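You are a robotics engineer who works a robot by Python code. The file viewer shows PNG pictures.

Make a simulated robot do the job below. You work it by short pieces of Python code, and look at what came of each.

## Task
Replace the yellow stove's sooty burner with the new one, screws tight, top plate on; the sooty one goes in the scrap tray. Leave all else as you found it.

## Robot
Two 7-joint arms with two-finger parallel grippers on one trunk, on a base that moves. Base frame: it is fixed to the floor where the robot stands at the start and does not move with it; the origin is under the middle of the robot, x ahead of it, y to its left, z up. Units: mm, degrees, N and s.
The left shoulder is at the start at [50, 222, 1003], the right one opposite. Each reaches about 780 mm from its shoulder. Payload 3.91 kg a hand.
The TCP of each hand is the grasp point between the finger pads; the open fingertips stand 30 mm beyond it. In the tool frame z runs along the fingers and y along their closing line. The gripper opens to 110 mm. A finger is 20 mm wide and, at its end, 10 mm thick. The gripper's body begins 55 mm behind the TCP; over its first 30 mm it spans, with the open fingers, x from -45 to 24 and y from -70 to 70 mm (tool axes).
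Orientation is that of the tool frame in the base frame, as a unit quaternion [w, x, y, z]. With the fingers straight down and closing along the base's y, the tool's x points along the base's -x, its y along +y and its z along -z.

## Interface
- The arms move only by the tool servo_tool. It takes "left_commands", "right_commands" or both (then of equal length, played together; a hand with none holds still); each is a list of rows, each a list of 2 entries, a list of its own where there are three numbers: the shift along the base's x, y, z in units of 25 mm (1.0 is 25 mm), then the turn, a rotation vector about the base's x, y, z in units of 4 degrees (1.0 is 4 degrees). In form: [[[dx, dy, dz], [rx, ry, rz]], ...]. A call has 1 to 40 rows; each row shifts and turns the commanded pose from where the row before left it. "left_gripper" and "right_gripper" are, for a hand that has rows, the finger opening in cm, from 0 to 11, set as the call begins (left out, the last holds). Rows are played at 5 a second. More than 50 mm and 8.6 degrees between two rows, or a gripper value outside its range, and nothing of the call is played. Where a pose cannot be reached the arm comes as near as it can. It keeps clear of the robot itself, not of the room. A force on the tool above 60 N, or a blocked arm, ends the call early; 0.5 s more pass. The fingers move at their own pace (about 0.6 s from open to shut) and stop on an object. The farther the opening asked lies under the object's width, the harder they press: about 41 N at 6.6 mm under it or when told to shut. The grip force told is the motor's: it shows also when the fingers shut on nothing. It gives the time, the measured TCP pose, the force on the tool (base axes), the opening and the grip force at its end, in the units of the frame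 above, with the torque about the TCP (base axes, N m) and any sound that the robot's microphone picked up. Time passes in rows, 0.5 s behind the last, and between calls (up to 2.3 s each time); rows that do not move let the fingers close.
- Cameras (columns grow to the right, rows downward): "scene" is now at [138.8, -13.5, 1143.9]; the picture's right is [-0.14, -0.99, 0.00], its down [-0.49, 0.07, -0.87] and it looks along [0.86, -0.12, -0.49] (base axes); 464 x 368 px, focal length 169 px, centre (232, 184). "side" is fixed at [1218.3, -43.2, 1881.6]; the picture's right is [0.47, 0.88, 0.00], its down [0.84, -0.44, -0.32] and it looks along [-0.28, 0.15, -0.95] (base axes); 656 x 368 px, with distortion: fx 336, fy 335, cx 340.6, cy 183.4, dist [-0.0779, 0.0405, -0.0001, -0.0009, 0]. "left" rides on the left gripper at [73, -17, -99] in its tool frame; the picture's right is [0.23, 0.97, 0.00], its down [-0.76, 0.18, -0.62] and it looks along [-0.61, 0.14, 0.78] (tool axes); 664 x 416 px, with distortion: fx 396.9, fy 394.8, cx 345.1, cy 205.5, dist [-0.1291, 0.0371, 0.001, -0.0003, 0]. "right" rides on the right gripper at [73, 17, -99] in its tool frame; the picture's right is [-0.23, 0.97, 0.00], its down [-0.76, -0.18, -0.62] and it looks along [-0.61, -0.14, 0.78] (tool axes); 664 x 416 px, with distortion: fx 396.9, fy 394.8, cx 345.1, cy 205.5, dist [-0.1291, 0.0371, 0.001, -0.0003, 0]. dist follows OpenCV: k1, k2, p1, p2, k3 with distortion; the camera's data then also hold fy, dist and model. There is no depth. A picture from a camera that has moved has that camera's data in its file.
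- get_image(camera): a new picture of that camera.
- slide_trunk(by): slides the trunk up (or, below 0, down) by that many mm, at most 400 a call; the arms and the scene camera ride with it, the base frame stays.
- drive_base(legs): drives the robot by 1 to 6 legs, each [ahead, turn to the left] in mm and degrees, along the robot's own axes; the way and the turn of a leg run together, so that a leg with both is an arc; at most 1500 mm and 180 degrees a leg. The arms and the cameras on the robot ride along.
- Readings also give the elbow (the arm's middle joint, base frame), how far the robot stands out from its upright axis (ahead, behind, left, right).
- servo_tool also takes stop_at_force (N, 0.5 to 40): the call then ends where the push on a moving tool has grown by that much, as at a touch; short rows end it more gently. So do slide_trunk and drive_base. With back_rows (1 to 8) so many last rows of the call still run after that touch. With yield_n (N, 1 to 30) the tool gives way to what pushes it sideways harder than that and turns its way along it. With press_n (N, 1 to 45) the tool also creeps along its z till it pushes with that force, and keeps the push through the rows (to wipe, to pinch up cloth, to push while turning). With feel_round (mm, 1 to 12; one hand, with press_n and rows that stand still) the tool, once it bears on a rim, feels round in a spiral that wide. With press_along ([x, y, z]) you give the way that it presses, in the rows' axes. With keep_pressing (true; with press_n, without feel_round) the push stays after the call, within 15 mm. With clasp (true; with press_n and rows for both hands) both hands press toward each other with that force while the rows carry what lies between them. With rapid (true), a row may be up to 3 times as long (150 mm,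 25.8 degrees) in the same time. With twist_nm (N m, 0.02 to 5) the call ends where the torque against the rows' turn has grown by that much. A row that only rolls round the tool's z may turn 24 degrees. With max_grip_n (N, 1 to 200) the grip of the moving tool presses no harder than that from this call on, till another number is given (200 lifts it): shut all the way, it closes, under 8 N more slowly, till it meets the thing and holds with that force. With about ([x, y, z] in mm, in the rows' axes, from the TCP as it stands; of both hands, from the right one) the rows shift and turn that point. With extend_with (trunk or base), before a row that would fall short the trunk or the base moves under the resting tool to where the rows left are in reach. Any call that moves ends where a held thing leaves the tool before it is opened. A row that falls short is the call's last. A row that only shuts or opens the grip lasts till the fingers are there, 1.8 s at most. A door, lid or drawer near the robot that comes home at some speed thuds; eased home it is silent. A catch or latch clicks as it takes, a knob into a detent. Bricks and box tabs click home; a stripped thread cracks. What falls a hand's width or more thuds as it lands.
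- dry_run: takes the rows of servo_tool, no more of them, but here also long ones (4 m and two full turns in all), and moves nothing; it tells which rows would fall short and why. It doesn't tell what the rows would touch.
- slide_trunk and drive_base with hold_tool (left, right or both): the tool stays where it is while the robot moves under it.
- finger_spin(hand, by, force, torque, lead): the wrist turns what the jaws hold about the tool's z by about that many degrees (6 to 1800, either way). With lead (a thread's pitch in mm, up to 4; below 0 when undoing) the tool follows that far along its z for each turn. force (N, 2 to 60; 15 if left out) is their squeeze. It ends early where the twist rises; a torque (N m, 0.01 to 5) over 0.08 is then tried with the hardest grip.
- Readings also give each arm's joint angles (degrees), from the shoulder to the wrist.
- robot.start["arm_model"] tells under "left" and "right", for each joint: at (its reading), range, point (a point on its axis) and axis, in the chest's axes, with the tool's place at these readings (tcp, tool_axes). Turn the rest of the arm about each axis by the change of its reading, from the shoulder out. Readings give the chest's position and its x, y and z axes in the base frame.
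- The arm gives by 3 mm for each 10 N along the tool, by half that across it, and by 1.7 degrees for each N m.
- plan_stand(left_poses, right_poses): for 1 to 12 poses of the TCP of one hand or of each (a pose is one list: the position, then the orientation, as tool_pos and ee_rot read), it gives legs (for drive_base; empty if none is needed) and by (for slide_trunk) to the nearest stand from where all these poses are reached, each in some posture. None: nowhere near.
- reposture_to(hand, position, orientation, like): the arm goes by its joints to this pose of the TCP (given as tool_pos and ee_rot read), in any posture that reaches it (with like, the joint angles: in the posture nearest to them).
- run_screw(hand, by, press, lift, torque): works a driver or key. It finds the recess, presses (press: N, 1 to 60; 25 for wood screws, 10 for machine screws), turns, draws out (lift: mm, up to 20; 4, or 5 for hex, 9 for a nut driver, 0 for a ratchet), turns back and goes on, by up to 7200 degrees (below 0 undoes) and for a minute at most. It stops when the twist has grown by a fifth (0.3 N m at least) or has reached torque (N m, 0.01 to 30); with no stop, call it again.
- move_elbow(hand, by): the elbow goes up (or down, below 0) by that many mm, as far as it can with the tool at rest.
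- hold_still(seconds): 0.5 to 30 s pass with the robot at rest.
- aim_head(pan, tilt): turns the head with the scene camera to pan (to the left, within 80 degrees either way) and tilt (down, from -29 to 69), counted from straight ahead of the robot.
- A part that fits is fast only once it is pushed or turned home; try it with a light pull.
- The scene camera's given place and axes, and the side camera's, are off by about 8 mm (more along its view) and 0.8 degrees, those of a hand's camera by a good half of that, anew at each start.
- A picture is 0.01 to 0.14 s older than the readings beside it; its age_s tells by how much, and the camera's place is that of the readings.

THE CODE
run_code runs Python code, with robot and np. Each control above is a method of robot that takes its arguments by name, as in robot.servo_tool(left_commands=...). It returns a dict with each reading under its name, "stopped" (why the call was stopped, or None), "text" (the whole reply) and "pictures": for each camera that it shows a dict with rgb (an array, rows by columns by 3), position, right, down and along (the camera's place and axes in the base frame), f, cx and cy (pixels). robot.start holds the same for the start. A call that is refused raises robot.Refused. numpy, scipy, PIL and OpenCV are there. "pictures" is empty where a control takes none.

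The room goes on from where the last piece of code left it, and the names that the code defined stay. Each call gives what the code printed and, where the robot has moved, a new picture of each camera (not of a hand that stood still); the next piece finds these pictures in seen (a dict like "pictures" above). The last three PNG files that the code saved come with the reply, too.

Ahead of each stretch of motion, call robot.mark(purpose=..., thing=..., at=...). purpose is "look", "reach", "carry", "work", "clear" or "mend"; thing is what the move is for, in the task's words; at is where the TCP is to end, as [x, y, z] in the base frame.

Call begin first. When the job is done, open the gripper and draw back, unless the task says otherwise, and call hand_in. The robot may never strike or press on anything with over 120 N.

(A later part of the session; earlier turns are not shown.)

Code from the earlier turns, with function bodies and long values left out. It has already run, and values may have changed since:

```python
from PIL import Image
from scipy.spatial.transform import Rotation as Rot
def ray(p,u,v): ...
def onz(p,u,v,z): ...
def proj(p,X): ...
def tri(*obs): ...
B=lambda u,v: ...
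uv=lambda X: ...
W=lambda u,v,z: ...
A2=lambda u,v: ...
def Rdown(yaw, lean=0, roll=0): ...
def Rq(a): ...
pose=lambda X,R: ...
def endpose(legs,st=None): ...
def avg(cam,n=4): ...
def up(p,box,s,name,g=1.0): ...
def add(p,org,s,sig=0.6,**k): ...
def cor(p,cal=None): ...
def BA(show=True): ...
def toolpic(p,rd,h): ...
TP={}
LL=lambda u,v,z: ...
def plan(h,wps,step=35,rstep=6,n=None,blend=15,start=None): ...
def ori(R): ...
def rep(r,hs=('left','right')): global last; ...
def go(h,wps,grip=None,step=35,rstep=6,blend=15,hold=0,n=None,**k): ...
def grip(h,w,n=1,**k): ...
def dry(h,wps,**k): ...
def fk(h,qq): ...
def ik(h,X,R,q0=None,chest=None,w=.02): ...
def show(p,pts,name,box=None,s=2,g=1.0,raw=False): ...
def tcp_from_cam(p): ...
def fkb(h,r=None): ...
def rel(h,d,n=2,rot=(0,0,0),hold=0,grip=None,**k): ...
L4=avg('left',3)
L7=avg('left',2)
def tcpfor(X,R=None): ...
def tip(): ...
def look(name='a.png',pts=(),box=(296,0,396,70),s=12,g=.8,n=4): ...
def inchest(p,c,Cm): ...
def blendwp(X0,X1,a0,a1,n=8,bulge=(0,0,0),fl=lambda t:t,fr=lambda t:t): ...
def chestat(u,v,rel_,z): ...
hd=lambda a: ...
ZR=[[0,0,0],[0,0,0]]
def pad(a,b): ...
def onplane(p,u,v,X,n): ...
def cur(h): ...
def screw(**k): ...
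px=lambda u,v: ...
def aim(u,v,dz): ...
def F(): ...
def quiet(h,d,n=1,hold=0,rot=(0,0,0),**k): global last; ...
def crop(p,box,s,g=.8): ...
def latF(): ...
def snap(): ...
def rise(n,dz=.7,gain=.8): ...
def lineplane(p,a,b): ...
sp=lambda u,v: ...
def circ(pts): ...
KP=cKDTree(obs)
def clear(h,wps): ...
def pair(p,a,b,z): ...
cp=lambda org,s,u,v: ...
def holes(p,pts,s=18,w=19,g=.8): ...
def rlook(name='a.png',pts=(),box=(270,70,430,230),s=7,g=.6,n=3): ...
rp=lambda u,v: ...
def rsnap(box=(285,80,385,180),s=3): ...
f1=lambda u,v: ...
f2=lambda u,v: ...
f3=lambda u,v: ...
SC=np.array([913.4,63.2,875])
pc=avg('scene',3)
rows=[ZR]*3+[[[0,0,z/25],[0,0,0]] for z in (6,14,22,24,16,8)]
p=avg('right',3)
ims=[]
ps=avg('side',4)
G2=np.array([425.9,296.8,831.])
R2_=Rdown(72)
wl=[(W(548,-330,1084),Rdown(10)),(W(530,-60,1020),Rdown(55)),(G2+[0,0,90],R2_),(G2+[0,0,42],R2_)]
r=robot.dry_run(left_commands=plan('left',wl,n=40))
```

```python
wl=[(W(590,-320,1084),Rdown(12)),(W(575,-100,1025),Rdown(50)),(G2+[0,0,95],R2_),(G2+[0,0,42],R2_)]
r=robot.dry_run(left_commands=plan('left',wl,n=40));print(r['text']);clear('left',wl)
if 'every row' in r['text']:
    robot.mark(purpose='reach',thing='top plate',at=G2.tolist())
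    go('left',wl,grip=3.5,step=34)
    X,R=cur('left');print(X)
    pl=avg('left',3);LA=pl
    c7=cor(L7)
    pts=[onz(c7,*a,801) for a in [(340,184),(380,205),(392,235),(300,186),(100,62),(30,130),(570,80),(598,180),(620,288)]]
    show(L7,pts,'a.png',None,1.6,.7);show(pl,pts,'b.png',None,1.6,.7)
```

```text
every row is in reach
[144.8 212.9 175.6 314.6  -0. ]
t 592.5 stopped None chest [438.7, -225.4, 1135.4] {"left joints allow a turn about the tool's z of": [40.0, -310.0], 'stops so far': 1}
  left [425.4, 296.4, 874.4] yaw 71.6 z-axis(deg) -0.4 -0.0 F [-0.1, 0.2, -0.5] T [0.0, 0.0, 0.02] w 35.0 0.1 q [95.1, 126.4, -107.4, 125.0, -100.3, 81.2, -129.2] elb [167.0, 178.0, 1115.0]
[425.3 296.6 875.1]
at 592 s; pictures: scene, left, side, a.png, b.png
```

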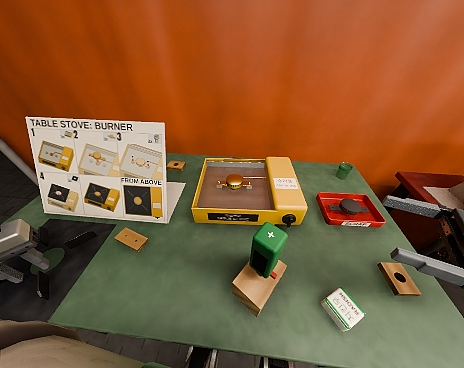

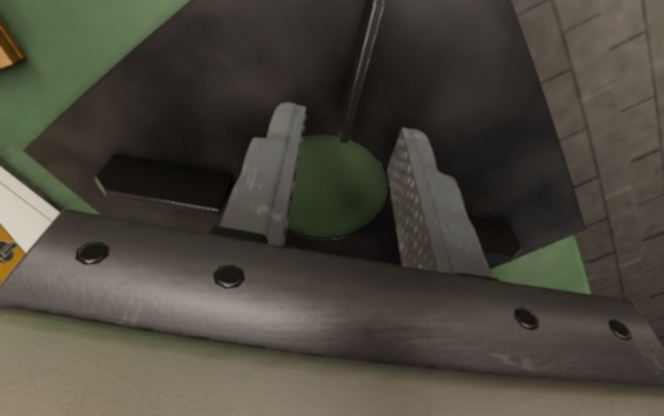

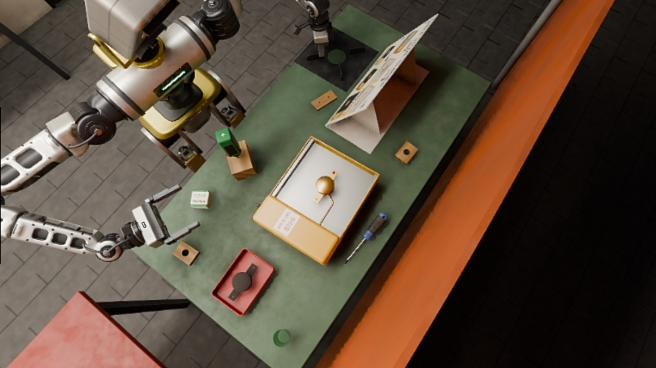

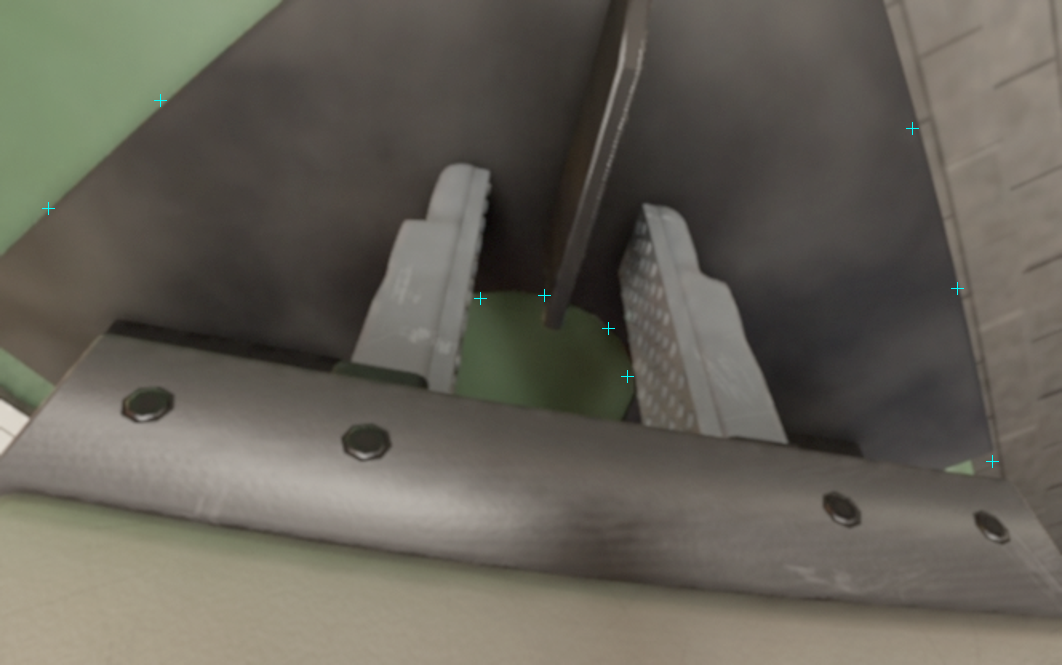

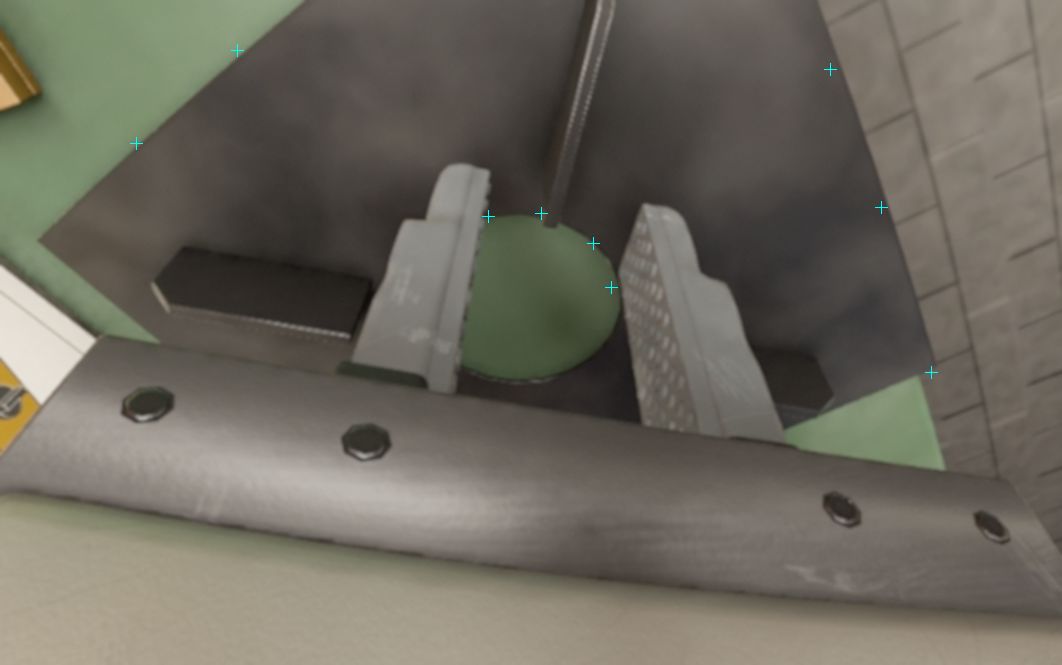

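```python
go('left',[(np.array([425.8,297.2,831.6]),R2_)],step=11,hold=2)
X,R=cur('left');print(X)
pl=avg('left',3);LB=pl
def mix(a,b,name,s=1.8):
    g=lambda q:(255*(q['rgb'].mean(2)/255.)**.6)
    im=np.dstack([g(a),g(b),g(b)]).astype(np.uint8);Image.fromarray(im).resize((int(664*s),int(416*s)),Image.BICUBIC).save(name)
mix(L7,pl,'a.png')
```

```text
t 594.1 stopped None chest [437.8, -225.6, 1134.0] {'left_mean force': [0.18, -0.1, 0.14], 'right_mean force': [0.47, 0.08, -0.34], "left joints allow a turn about the tool's z of": [40.0, -310.0], 'stops so far': 1}
  left [425.3, 297.8, 833.2] yaw 72.2 z-axis(deg) 0.3 -0.2 F [1.5, -0.5, -1.3] T [-0.02, 0.03, 0.01] w 35.0 0.0 q [95.3, 124.4, -116.4, 122.1, -104.3, 72.9, -128.2] elb [175.2, 187.8, 1110.1]
[425.4 297.3 832.8]
at 594 s; pictures: scene, left, side, a.png
```

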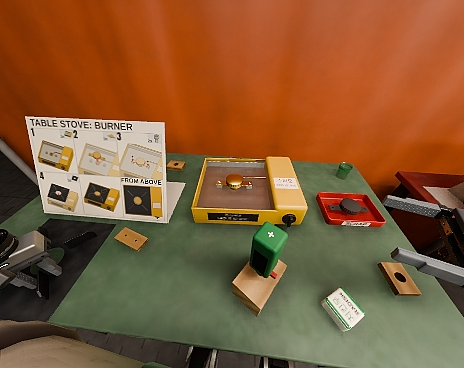

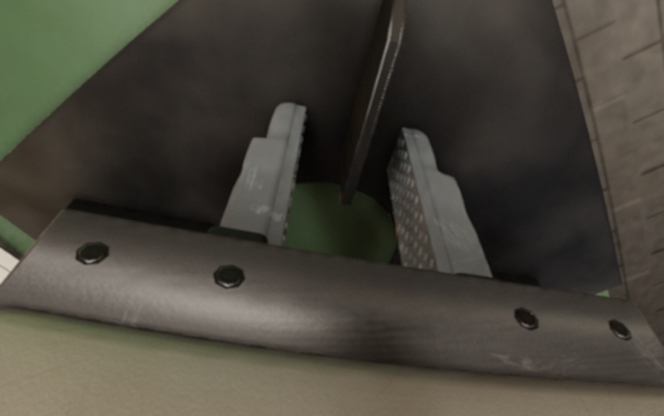

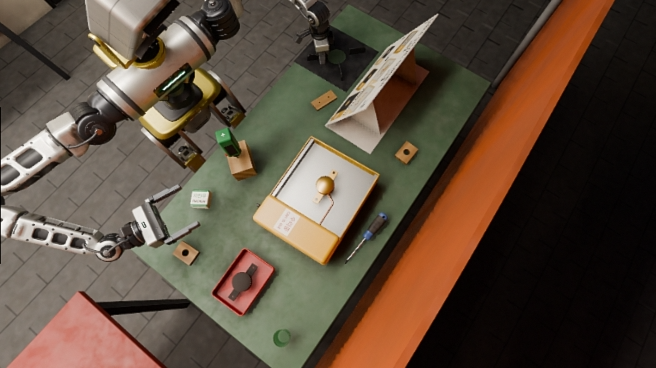

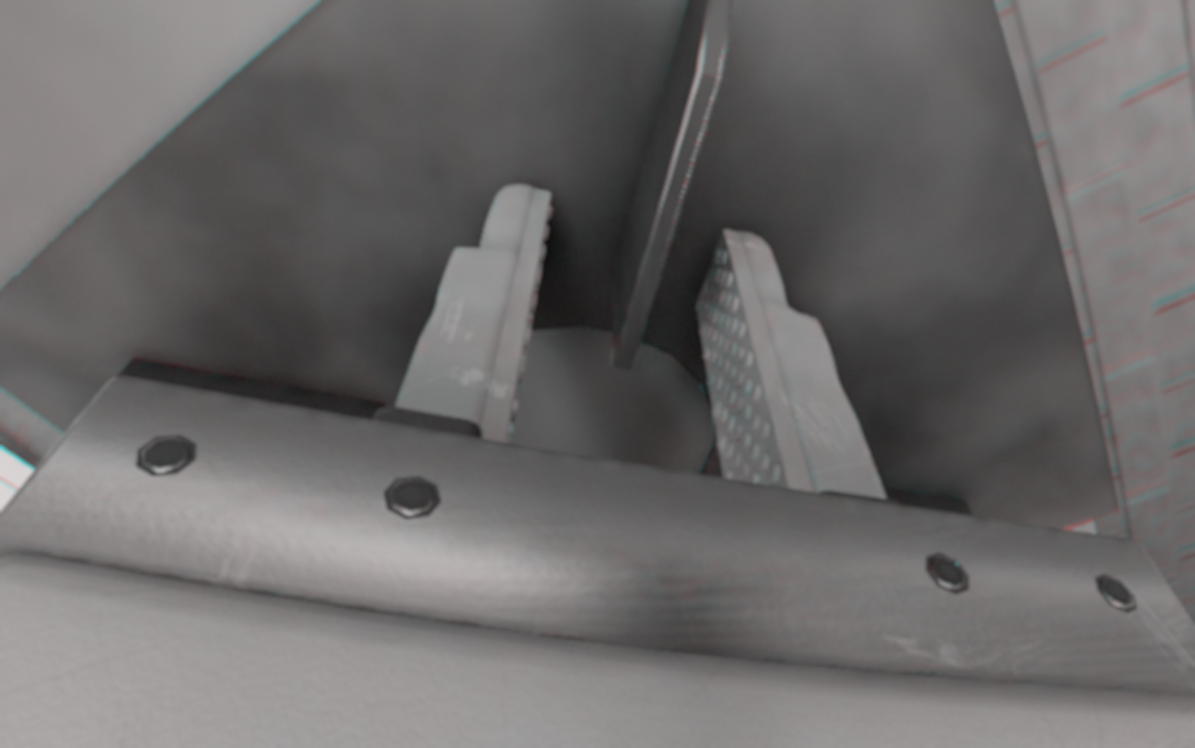

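```python
grip('left',0,n=1,max_grip_n=200)
pl=avg('left',3);LC=pl;mix(L4,pl,'a.png')
X,R=cur('left')
G0=np.array([896.4,8.1,901.3]);R0_=Rdown(75.1)
wl=[(X+[-2,-2,105],R2_),(W(558,-100,1030),R2_),(W(612,-300,1085),Rdown(73.5)),(W(775,-395,1070),R0_),(G0+[0,0,90],R0_),(G0+[0,0,45],R0_)]
dry('left',wl);clear('left',wl)
PL=np.array([R0_.inv().apply(SC*[1,1,0]+[0,0,869]+a*125*hd(30.2)+b*112*hd(120.2)-G0) for a in np.linspace(-1,1,11) for b in np.linspace(-1,1,11)])
DRV=np.array([[688,-141,z] for z in range(867,1025,10)])
Xi,Ri=X,R
for r_ in plan('left',wl,n=30):
    Xi=Xi+np.array(r_[0])*25;Ri=Rot.from_rotvec(np.radians(np.array(r_[1])*4))*Ri;P=Xi+Ri.apply(PL)
    print(np.round(uv(Xi)),round(KP.query(P)[0].min()),round(np.min(np.linalg.norm(P[:,None]-DRV[None],axis=2))-28),end=' | ')
```

```text
t 594.7 stopped None chest [437.8, -225.7, 1134.0] {'left_mean force': [0.0, 0.03, 0.21], 'right_mean force': [0.14, 0.4, -0.24], "left joints allow a turn about the tool's z of": [40.0, -310.0], 'stops so far': 1}
  left [425.2, 297.8, 833.3] yaw 72.2 z-axis(deg) 0.1 -0.2 F [0.2, 0.3, 0.5] T [0.07, 0.17, 0.02] w 3.6 41.8 q [95.2, 124.3, -116.3, 122.2, -104.5, 73.1, -128.0] elb [173.4, 186.0, 1112.1]
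every row is in reach
[139.7 127.3  37.3 199.9  -0. ]
[514.  71. 843.] 19 412 | [514.  71. 863.] 30 410 | [513.  71. 893.] 45 408 | [512.  70. 922.] 61 407 | [515.  57. 944.] 69 394 | [522.  33. 959.] 71 370 | [529.   7. 972.] 72 344 | [536. -18. 986.] 73 319 | [ 543.  -44. 1000.] 74 293 | [ 550.  -70. 1014.] 75 268 | [ 557.  -95. 1027.] 76 242 | [ 564. -123. 1036.] 75 215 | [ 572. -150. 1044.] 72 187 | [ 579. -178. 1052.] 70 158 | [ 587. -206. 1059.] 68 131 | [ 594. -234. 1067.] 66 103 | [ 602. -262. 1075.] 64 77 | [ 611. -289. 1082.] 61 53 | [ 629. -309. 1083.] 47 35 | [ 654. -325. 1081.] 26 27 | [ 680. -340. 1079.] 21 35 | [ 706. -355. 1076.] 36 54 | [ 731. -370. 1074.] 52 78 | [ 757. -384. 1071.] 68 102 | [ 777. -394. 1059.] 79 119 | [ 788. -397. 1033.] 83 130 | [ 797. -399. 1005.] 86 139 | [ 802. -400.  976.] 88 144 | [ 802. -400.  956.] 89 145 | [ 802. -400.  946.] 90 145 |
at 595 s; pictures: scene, left, side, a.png
```

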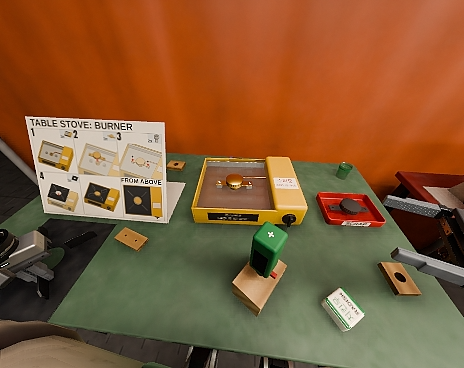

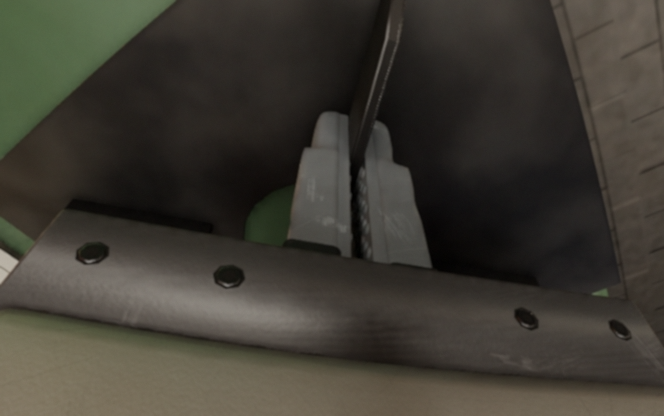

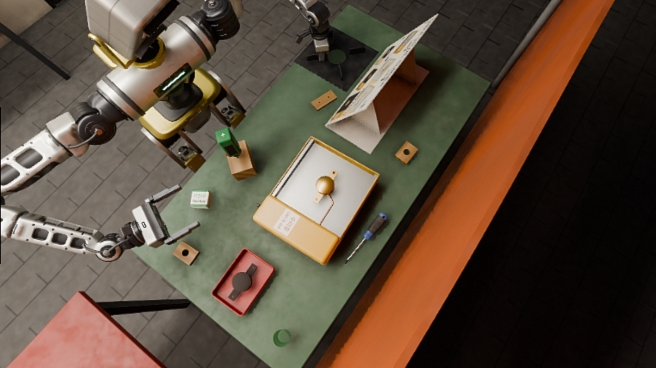

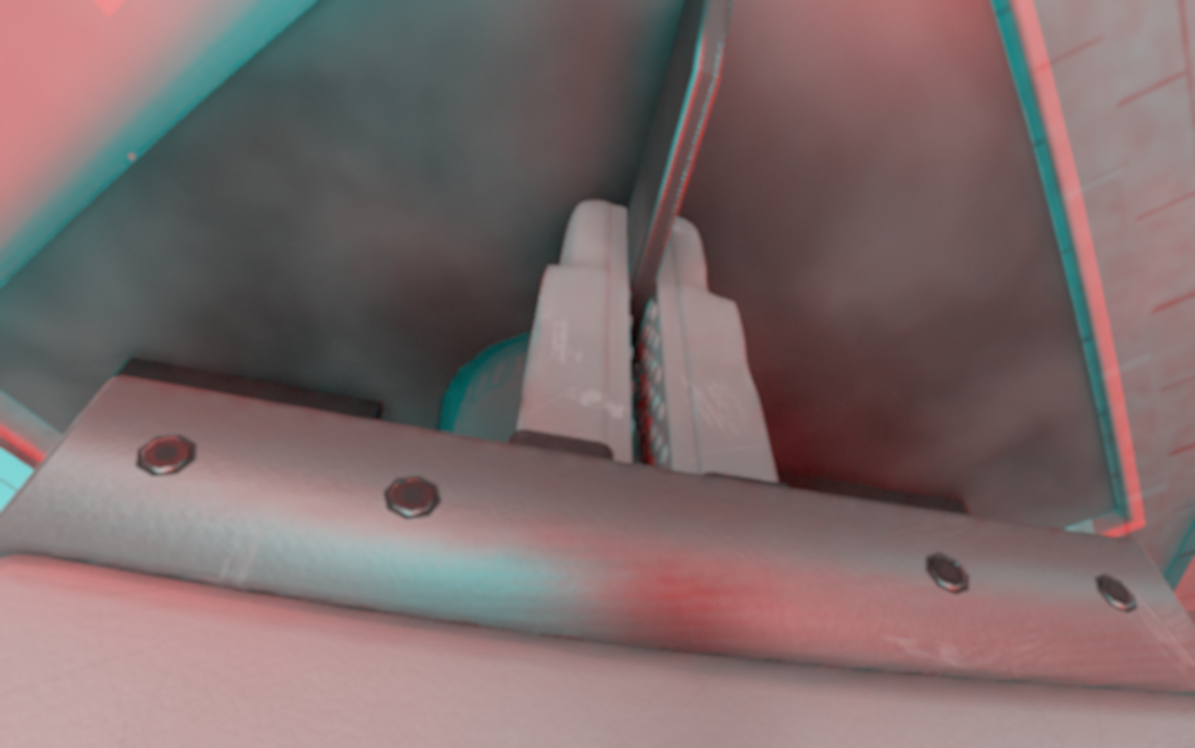

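```python
wl=[(X+[-4,-3,105],R2_),(W(562,-100,1040),R2_),(W(606,-320,1115),Rdown(73.5)),(W(690,-395,1112),Rdown(74.5)),(W(785,-402,1060),R0_),(G0+[0,0,90],R0_),(G0+[0,0,40],R0_)]
r=robot.dry_run(left_commands=plan('left',wl,n=40));print(r['text']);clear('left',wl)
Xi,Ri=X,R;m=[]
for r_ in plan('left',wl,n=30):
    Xi=Xi+np.array(r_[0])*25;Ri=Rot.from_rotvec(np.radians(np.array(r_[1])*4))*Ri;P=Xi+Ri.apply(PL)
    m.append([round(KP.query(P)[0].min()),round(np.min(np.linalg.norm(P[:,None]-DRV[None],axis=2))-28)])
m=np.array(m);print(m.T)
if 'every row' in r['text'] and m[3:].min()>35:
    robot.mark(purpose='carry',thing='top plate',at=G0.tolist())
    go('left',wl,n=37,hold=2)
    X,R=cur('left');print(X)
    pl=avg('left',3);LD=pl;mix(LC,pl,'a.png');p=avg('right',3);up(p,(290,0,640,180),3.4,'b.png',.8)
    ps=avg('side',3);up(ps,(240,110,400,280),6,'c.png',.8)
```

```text
every row is in reach
[140.3 126.8  34.3 195.2  -0. ]
[[ 20  31  49  65  72  73  74  75  76  78  78  78  79  79  80  81  82  81
   70  61  65  75  79  83  86  87  88  88  90  90]
 [412 410 408 406 389 363 337 311 284 258 230 201 172 143 116  91  68  53
   42  39  48  61  76  97 120 133 141 144 145 145]]
t 602.8 stopped None chest [438.1, -225.5, 1134.0] {'left_mean force': [0.0, -0.17, -4.13], 'right_mean force': [-0.03, 0.17, 0.18], "left joints allow a turn about the tool's z of": [100.0, -240.0], 'stops so far': 1}
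  left [894.4, 8.4, 940.2] yaw 74.9 z-axis(deg) -0.2 -0.3 F [-0.1, 0.1, -4.4] T [-0.24, 0.04, 0.01] w 3.7 40.8 q [92.3, 16.9, -94.4, 74.9, -86.6, 86.9, -68.0] elb [655.9, 166.8, 1144.0]
[894.5   7.6 939.6]
at 603 s; pictures: scene, left, side, a.png, b.png, c.png
```

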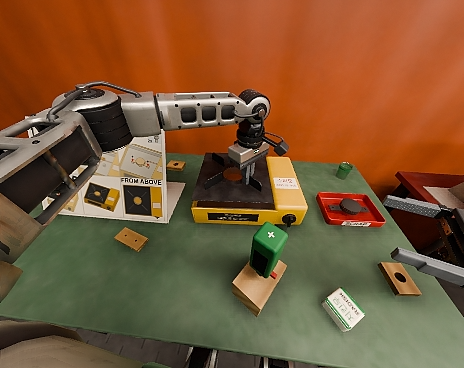

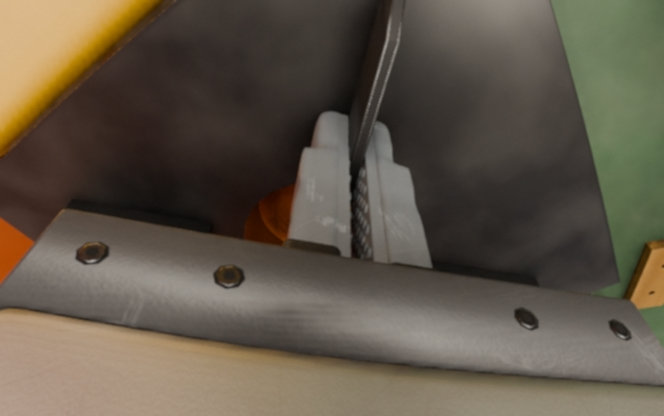

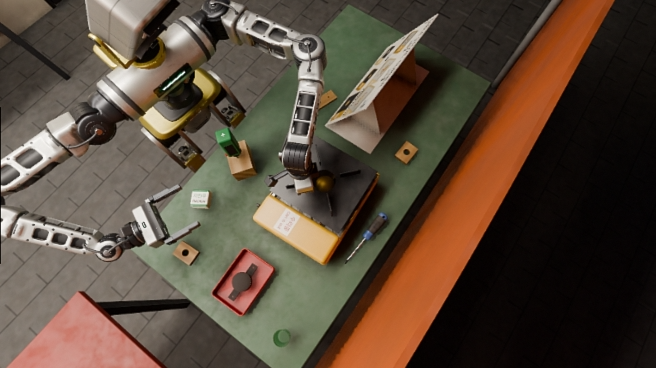

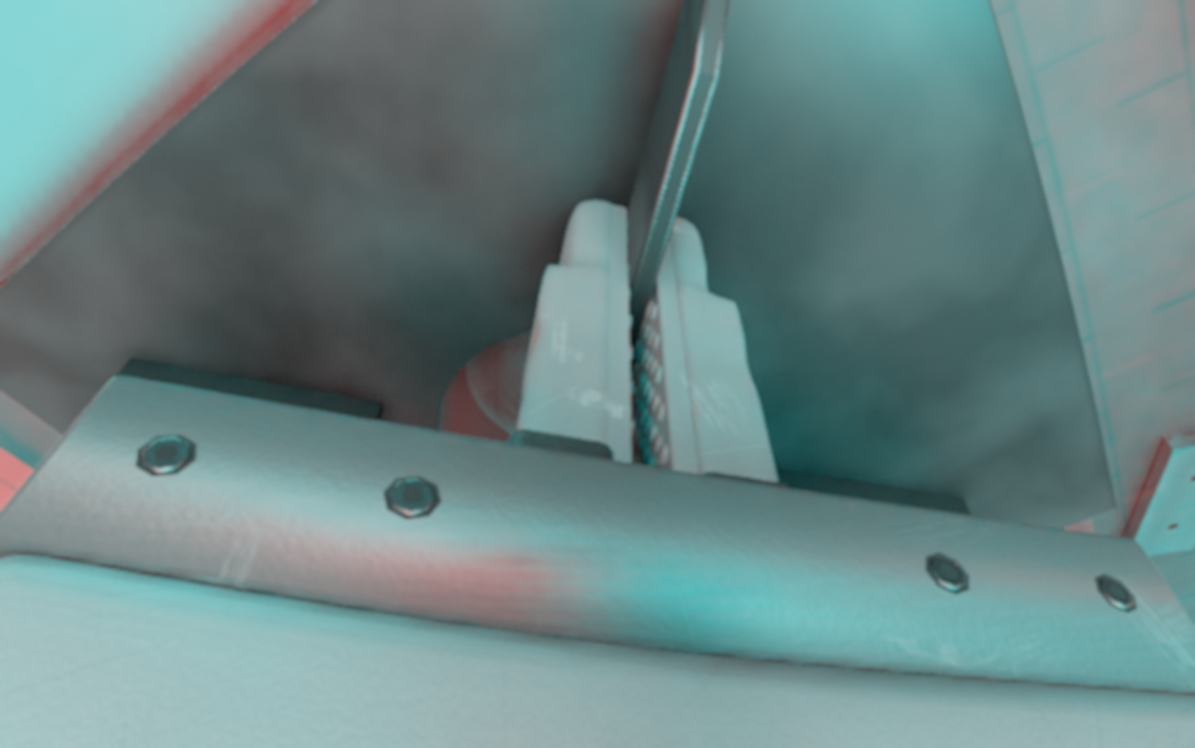

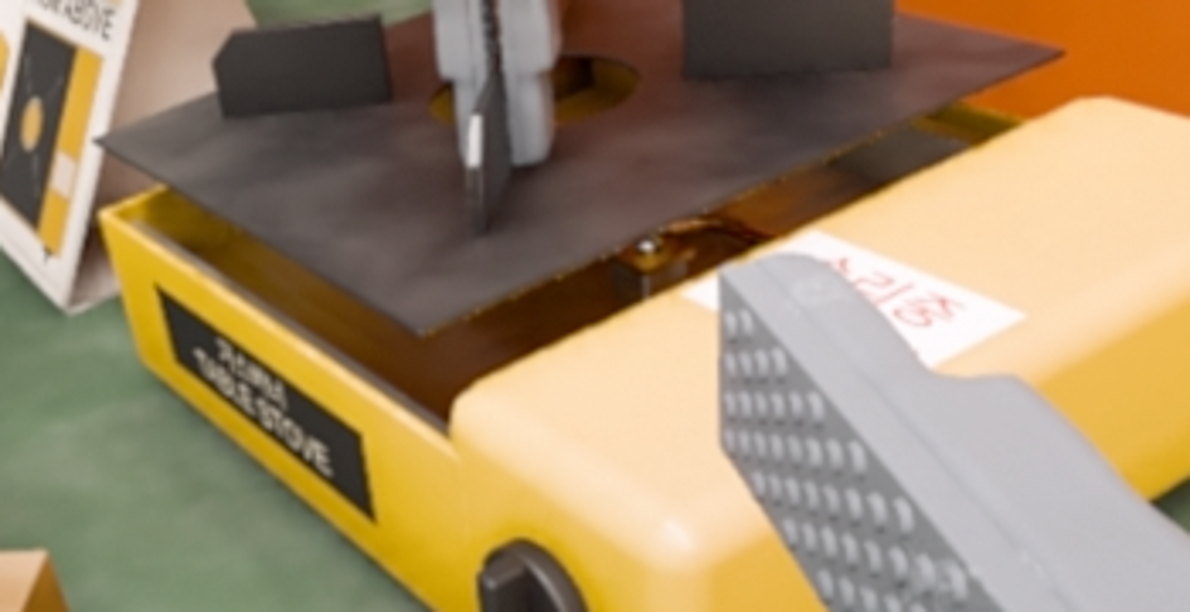

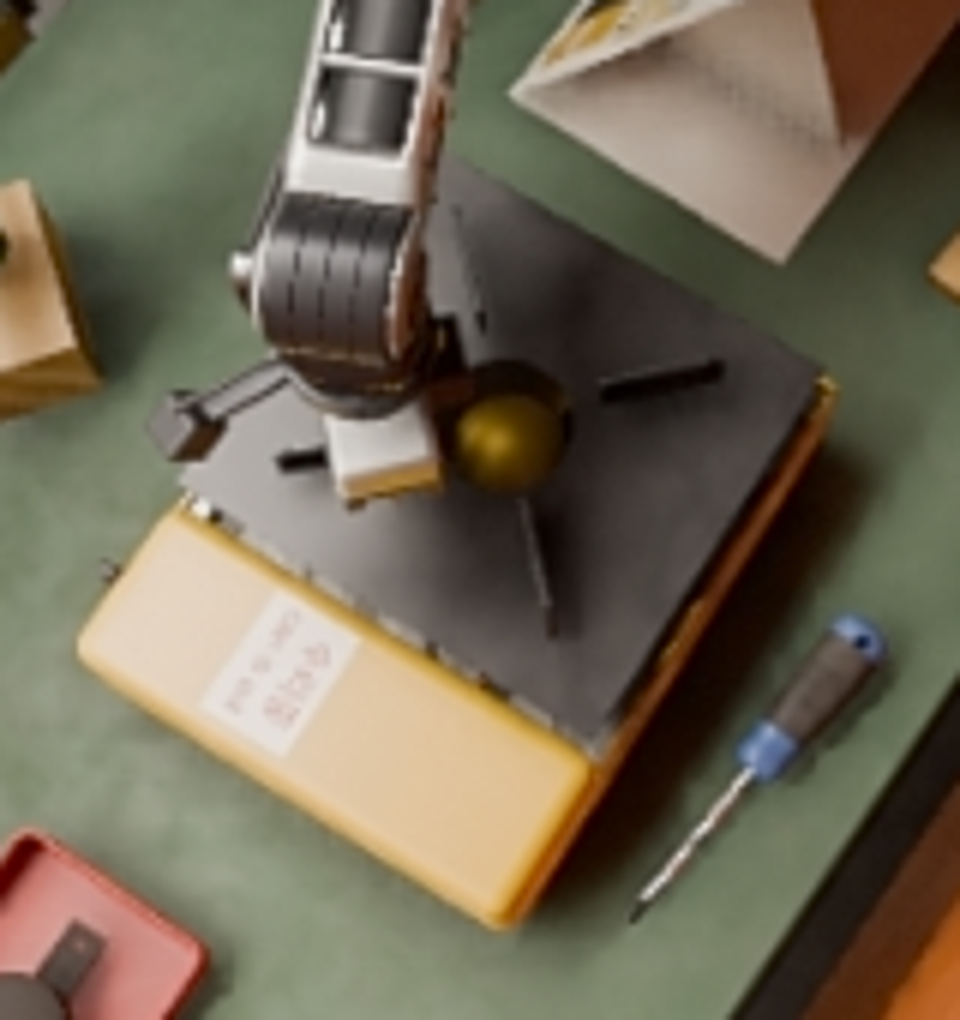

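```python
T=G0+[0,0,11.5]+0.6*hd(120)
go('left',[(T,R0_)],n=8,stop_at_force=4,hold=2)
X,R=cur('left');print(X)
def pv():
    global pl,p,ps,pc
    pl=avg('left',4);mix(L4,pl,'a.png');p=avg('right',4);up(p,(290,0,640,180),3.4,'b.png',.8)
    ps=avg('side',4);up(ps,(240,110,400,280),6,'c.png',.8);pc=avg('scene',4)
pv()
```

```text
t 605.2 stopped None chest [438.1, -225.5, 1134.0] {'left_mean force': [0.18, 0.36, -4.2], 'right_mean force': [-0.16, 0.23, 0.08], "left joints allow a turn about the tool's z of": [100.0, -240.0], 'stops so far': 1}
  left [896.0, 11.3, 913.4] yaw 74.9 z-axis(deg) 0.3 0.2 F [0.5, -0.8, -4.3] T [-0.21, 0.06, -0.02] w 3.7 41.3 q [89.8, 16.7, -95.9, 74.3, -88.9, 84.1, -68.3] elb [654.4, 167.5, 1129.3]
[896.7  10.6 912.3]
at 605 s; pictures: scene, left, side, a.png, b.png, c.png
```

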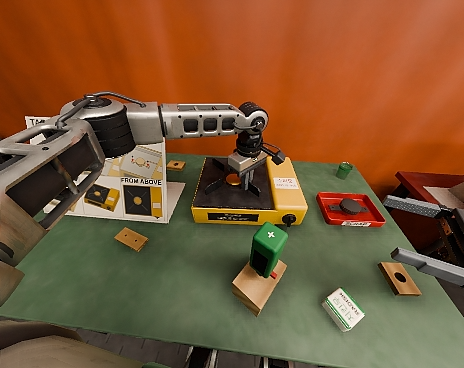

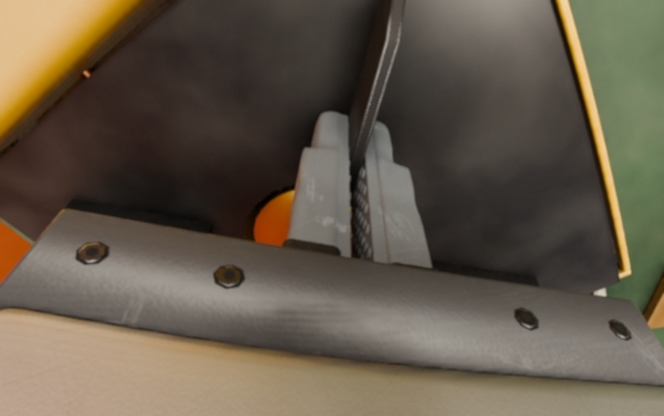

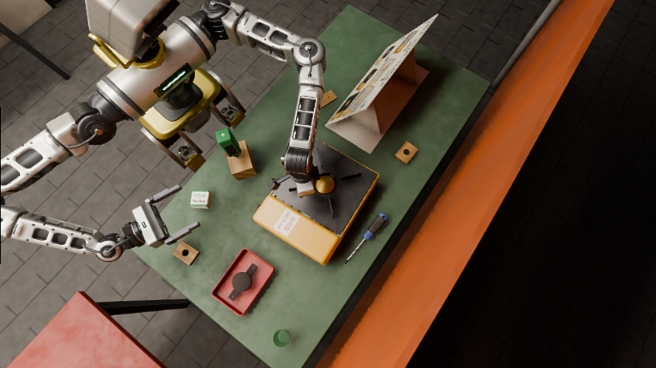

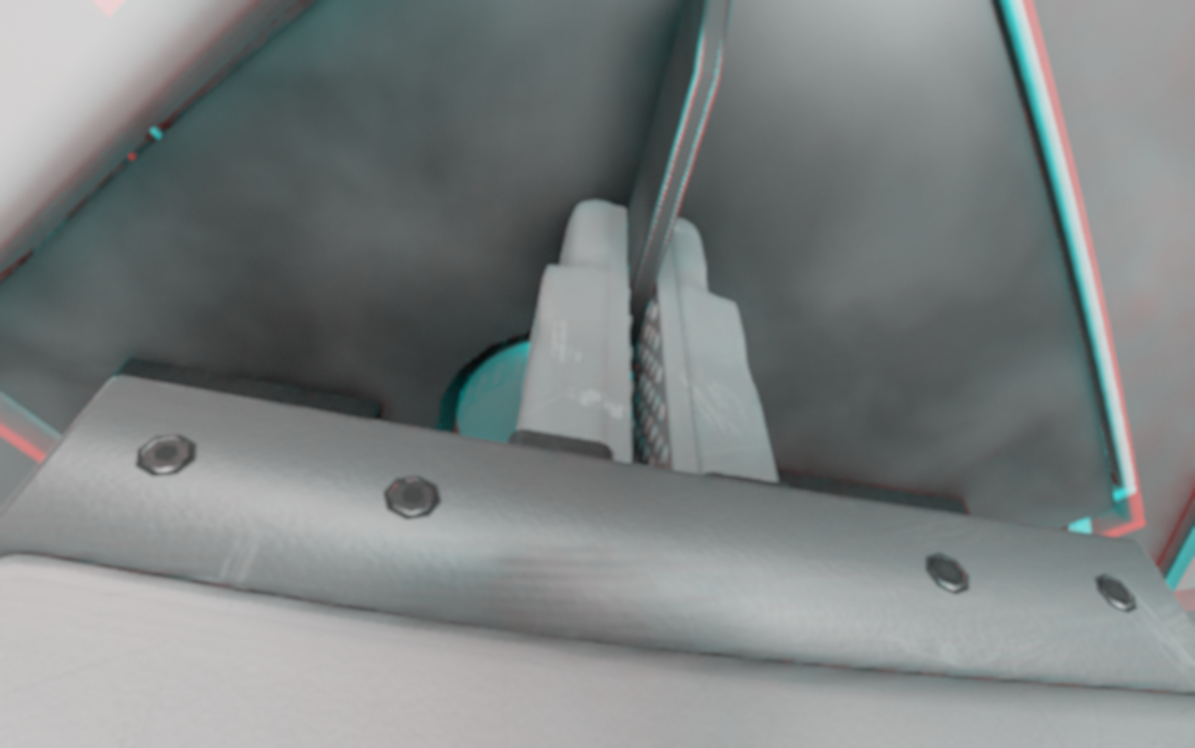

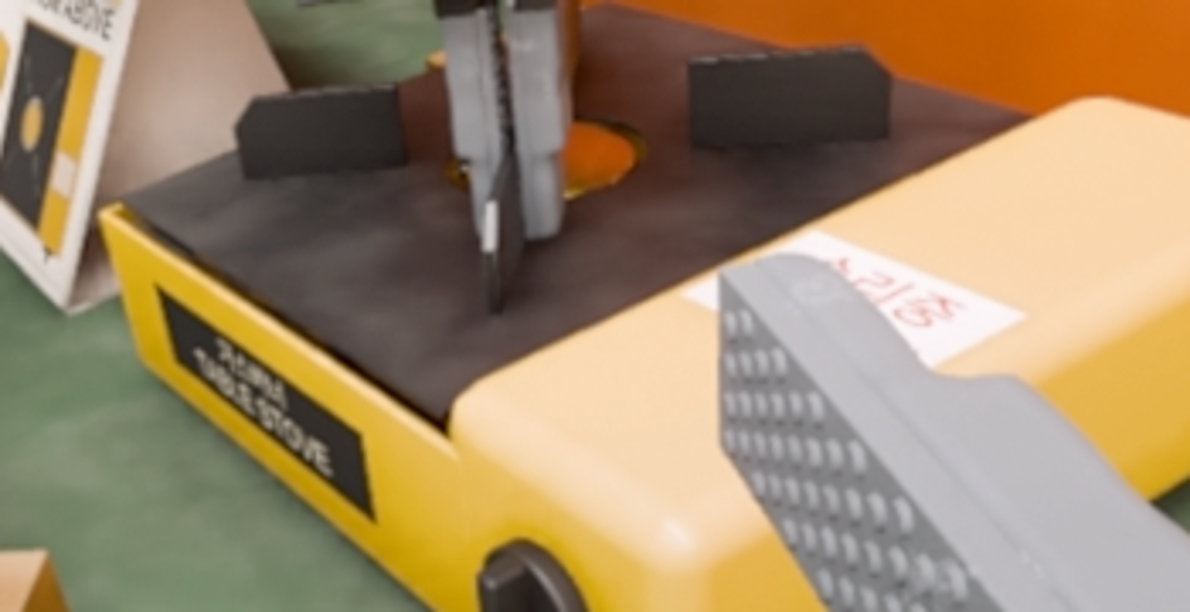

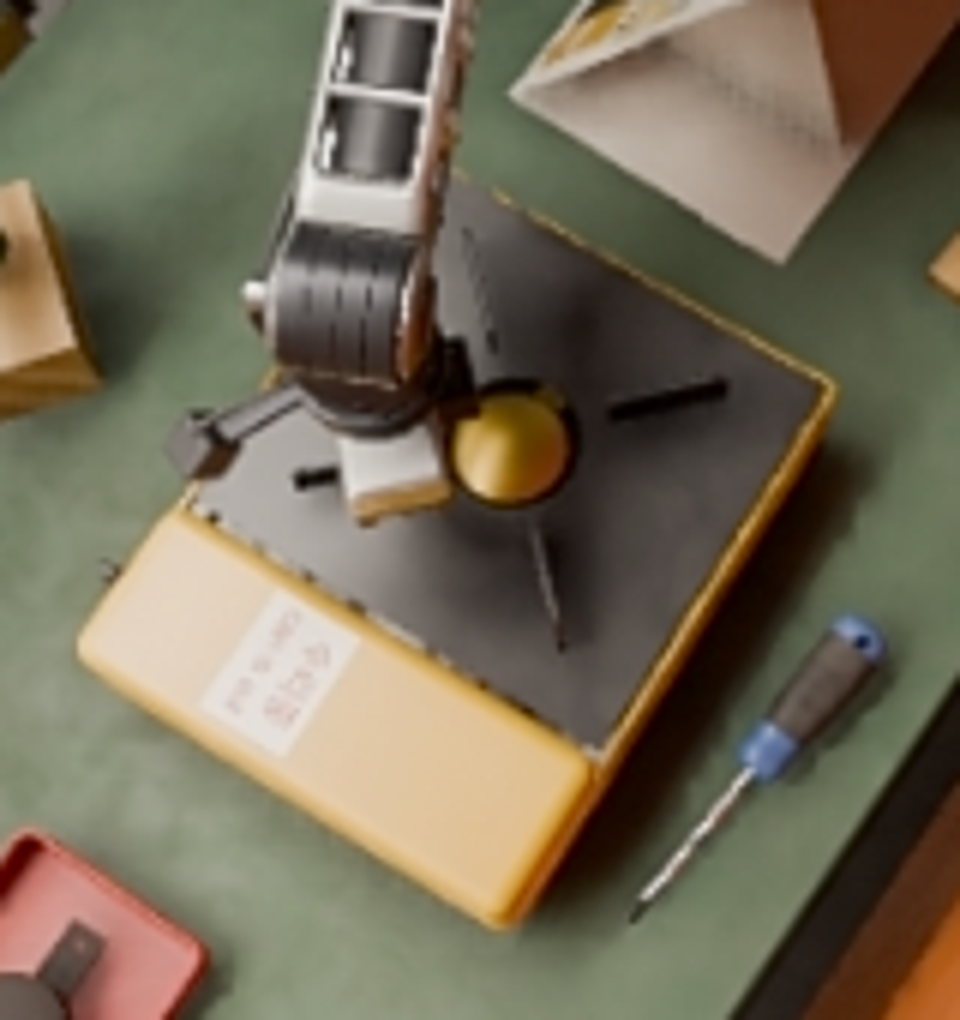

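```python
LE=pl
Image.fromarray(np.vstack([np.hstack([np.array(crop(q,b,7,.7)) for q in (L4,LE)]) for b in [(574,240,654,310),(530,0,610,70)]])).save('a.png')
ctl=cor(TP['left'])
def outer(q,zt):
    im=q['rgb'].astype(float);P=[]
    for v in range(5,255,5):
        row=im[v,530:650,0];i=np.argmax(row);bg=row[min(i+12,119)];th=(row[i]+bg)/2
        j=i
        while row[j]>th: j+=1
        u=530+j-1+(row[j-1]-th)/(row[j-1]-row[j]);P.append(R0_.apply(onz(ctl,u,v,zt)))
    P=np.array(P);a=P@hd(30.2);b=P@hd(120.2);k=np.polyfit(b,a,1);return np.degrees(-k[0]),np.polyval(k,40),b.min(),b.max()
print(outer(L4,901.3-875),outer(LE,912.5-875),outer(LE,911.5-875))
```

```text
(np.float64(-0.05228184945972836), np.float64(-86.8242255294215), np.float64(-5.583848137730437), np.float64(122.57820075105712)) (np.float64(0.25131779393242504), np.float64(-89.55381502891514), np.float64(-1.6383340147031622), np.float64(137.9760792093132)) (np.float64(0.2513177939324308), np.float64(-89.17931848106963), np.float64(-2.075168030471427), np.float64(136.54077641480993))
at 605 s; pictures: a.png
```

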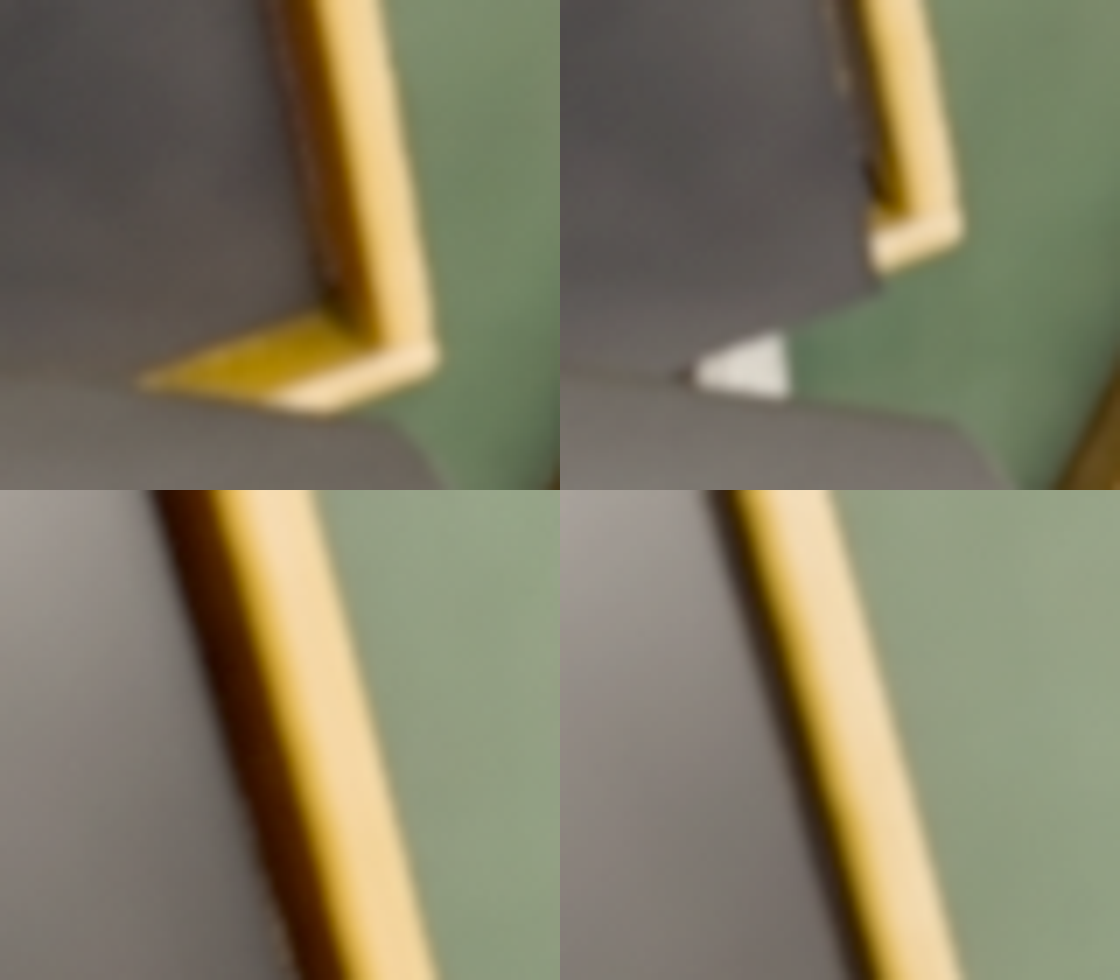

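```python
f4=lambda u,v:cp((574,240),7,u,v)
def tuv(u,v,zt):
    P=R0_.apply(onz(ctl,u,v,zt));return np.round([P@hd(30.2),P@hd(120.2)],1)
print('L4 outer',tuv(*f4(440,366),26.3),'inner',tuv(*f4(385,350),26.3),'plate',tuv(*f4(320,292),32))
for zt in (36.5,37.5,38.5): print('now outer',tuv(*f4(404,241),zt),'inner',tuv(*f4(352,220),zt),'plate',tuv(*f4(323,290),32))
print(tuv(73.5,87,52),tuv(86,74,63.2))
for q in (L4,LE,LC):
    print(tuv(100,62,32),tuv(30,131,32),tuv(570,75,32));break
Image.fromarray(np.vstack([np.hstack([np.array(crop(q,b,6,.6)) for q in (L4,LE)]) for b in [(220,170,320,250),(40,40,140,120)]])).save('a.png')
```

```text
L4 outer [-86.7 161.4] inner [-82.9 156.3] plate [-80.9 154.5]
now outer [-89.5 159.3] inner [-85.9 153.7] plate [-81.1 154.4]
now outer [-89.9 160.9] inner [-86.2 155.3] plate [-81.1 154.4]
now outer [-90.3 162.5] inner [-86.6 156.9] plate [-81.1 154.4]
[ 89.5 -74.4] [ 88.6 -75.7]
[ 57. -73.] [104.7 -72.2] [-81.3  20.2]
at 605 s; pictures: a.png
```

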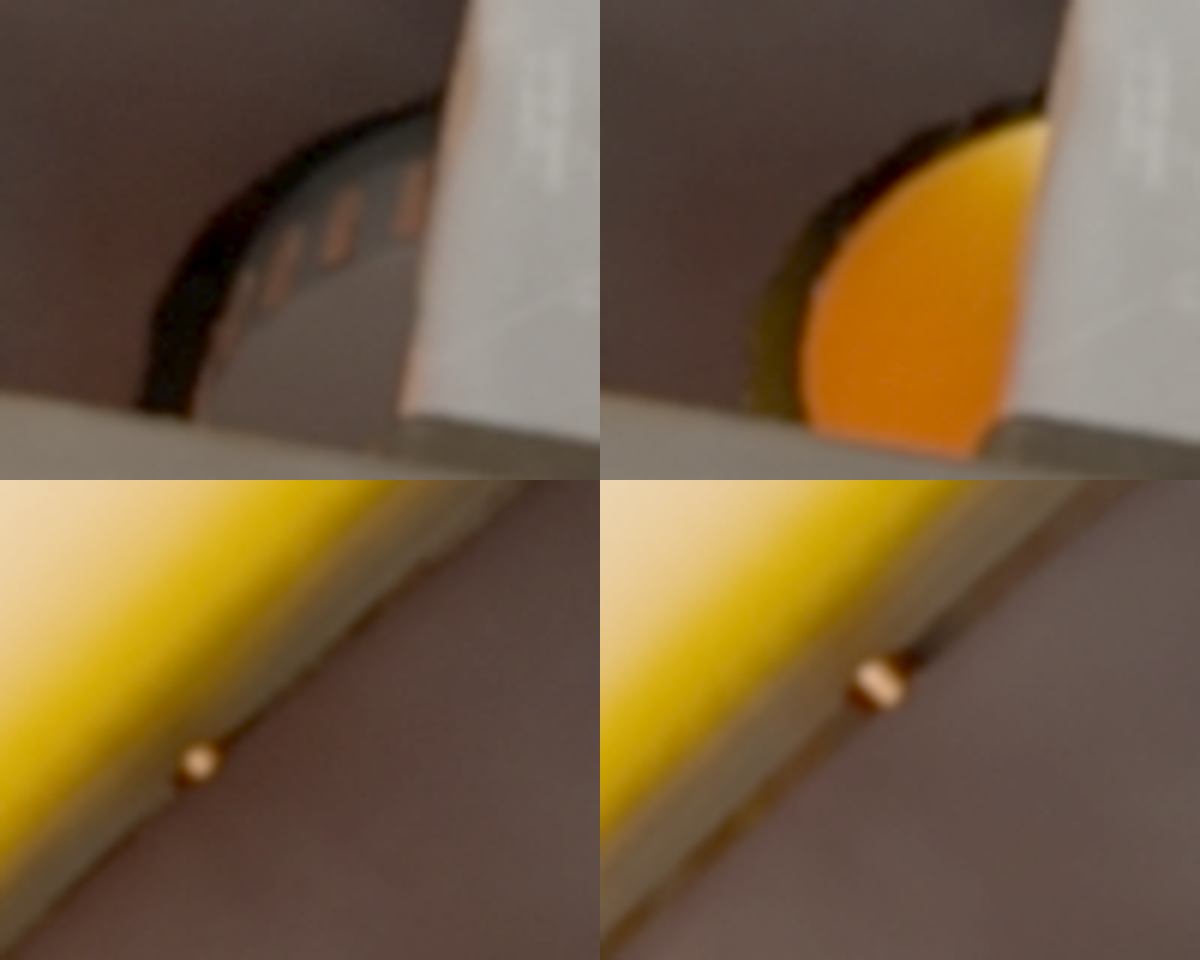

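```python
d=-2.0*hd(30.2)-1.6*hd(120.2)
rows=[[[d[0]/25,d[1]/25,-1/25],[0,0,0]]]+[[[0,0,-1.5/25],[0,0,0]]]*9
rep(robot.servo_tool(left_commands=rows,stop_at_force=3.5),('left',))
X,R=cur('left');print(X);pv();LF=pl
```

```text
t 607.0 stopped stopped in row 6 (left hand): the force on the tool changed by as much as was asked; the commanded pose now lies on the row's line, as far along as the tool got chest [438.1, -225.4, 1134.0] {"left joints allow a turn about the tool's z of": [100.0, -240.0], 'stops so far': 1, 'stopped in row 6 (left hand)': "the force on the tool changed by as much as was asked; the commanded pose now lies on the row's line, as far along as the tool got"}
  left [895.6, 7.1, 908.2] yaw 75.0 z-axis(deg) 0.1 0.4 F [0.9, 0.0, -4.5] T [-0.19, 0.07, 0.0] w 3.7 40.8 q [89.4, 16.2, -96.1, 74.3, -89.3, 83.8, -67.6] elb [652.0, 163.3, 1130.2]
[896.2   7.3 907.8]
at 607 s; pictures: scene, left, side, a.png, b.png, c.png
```

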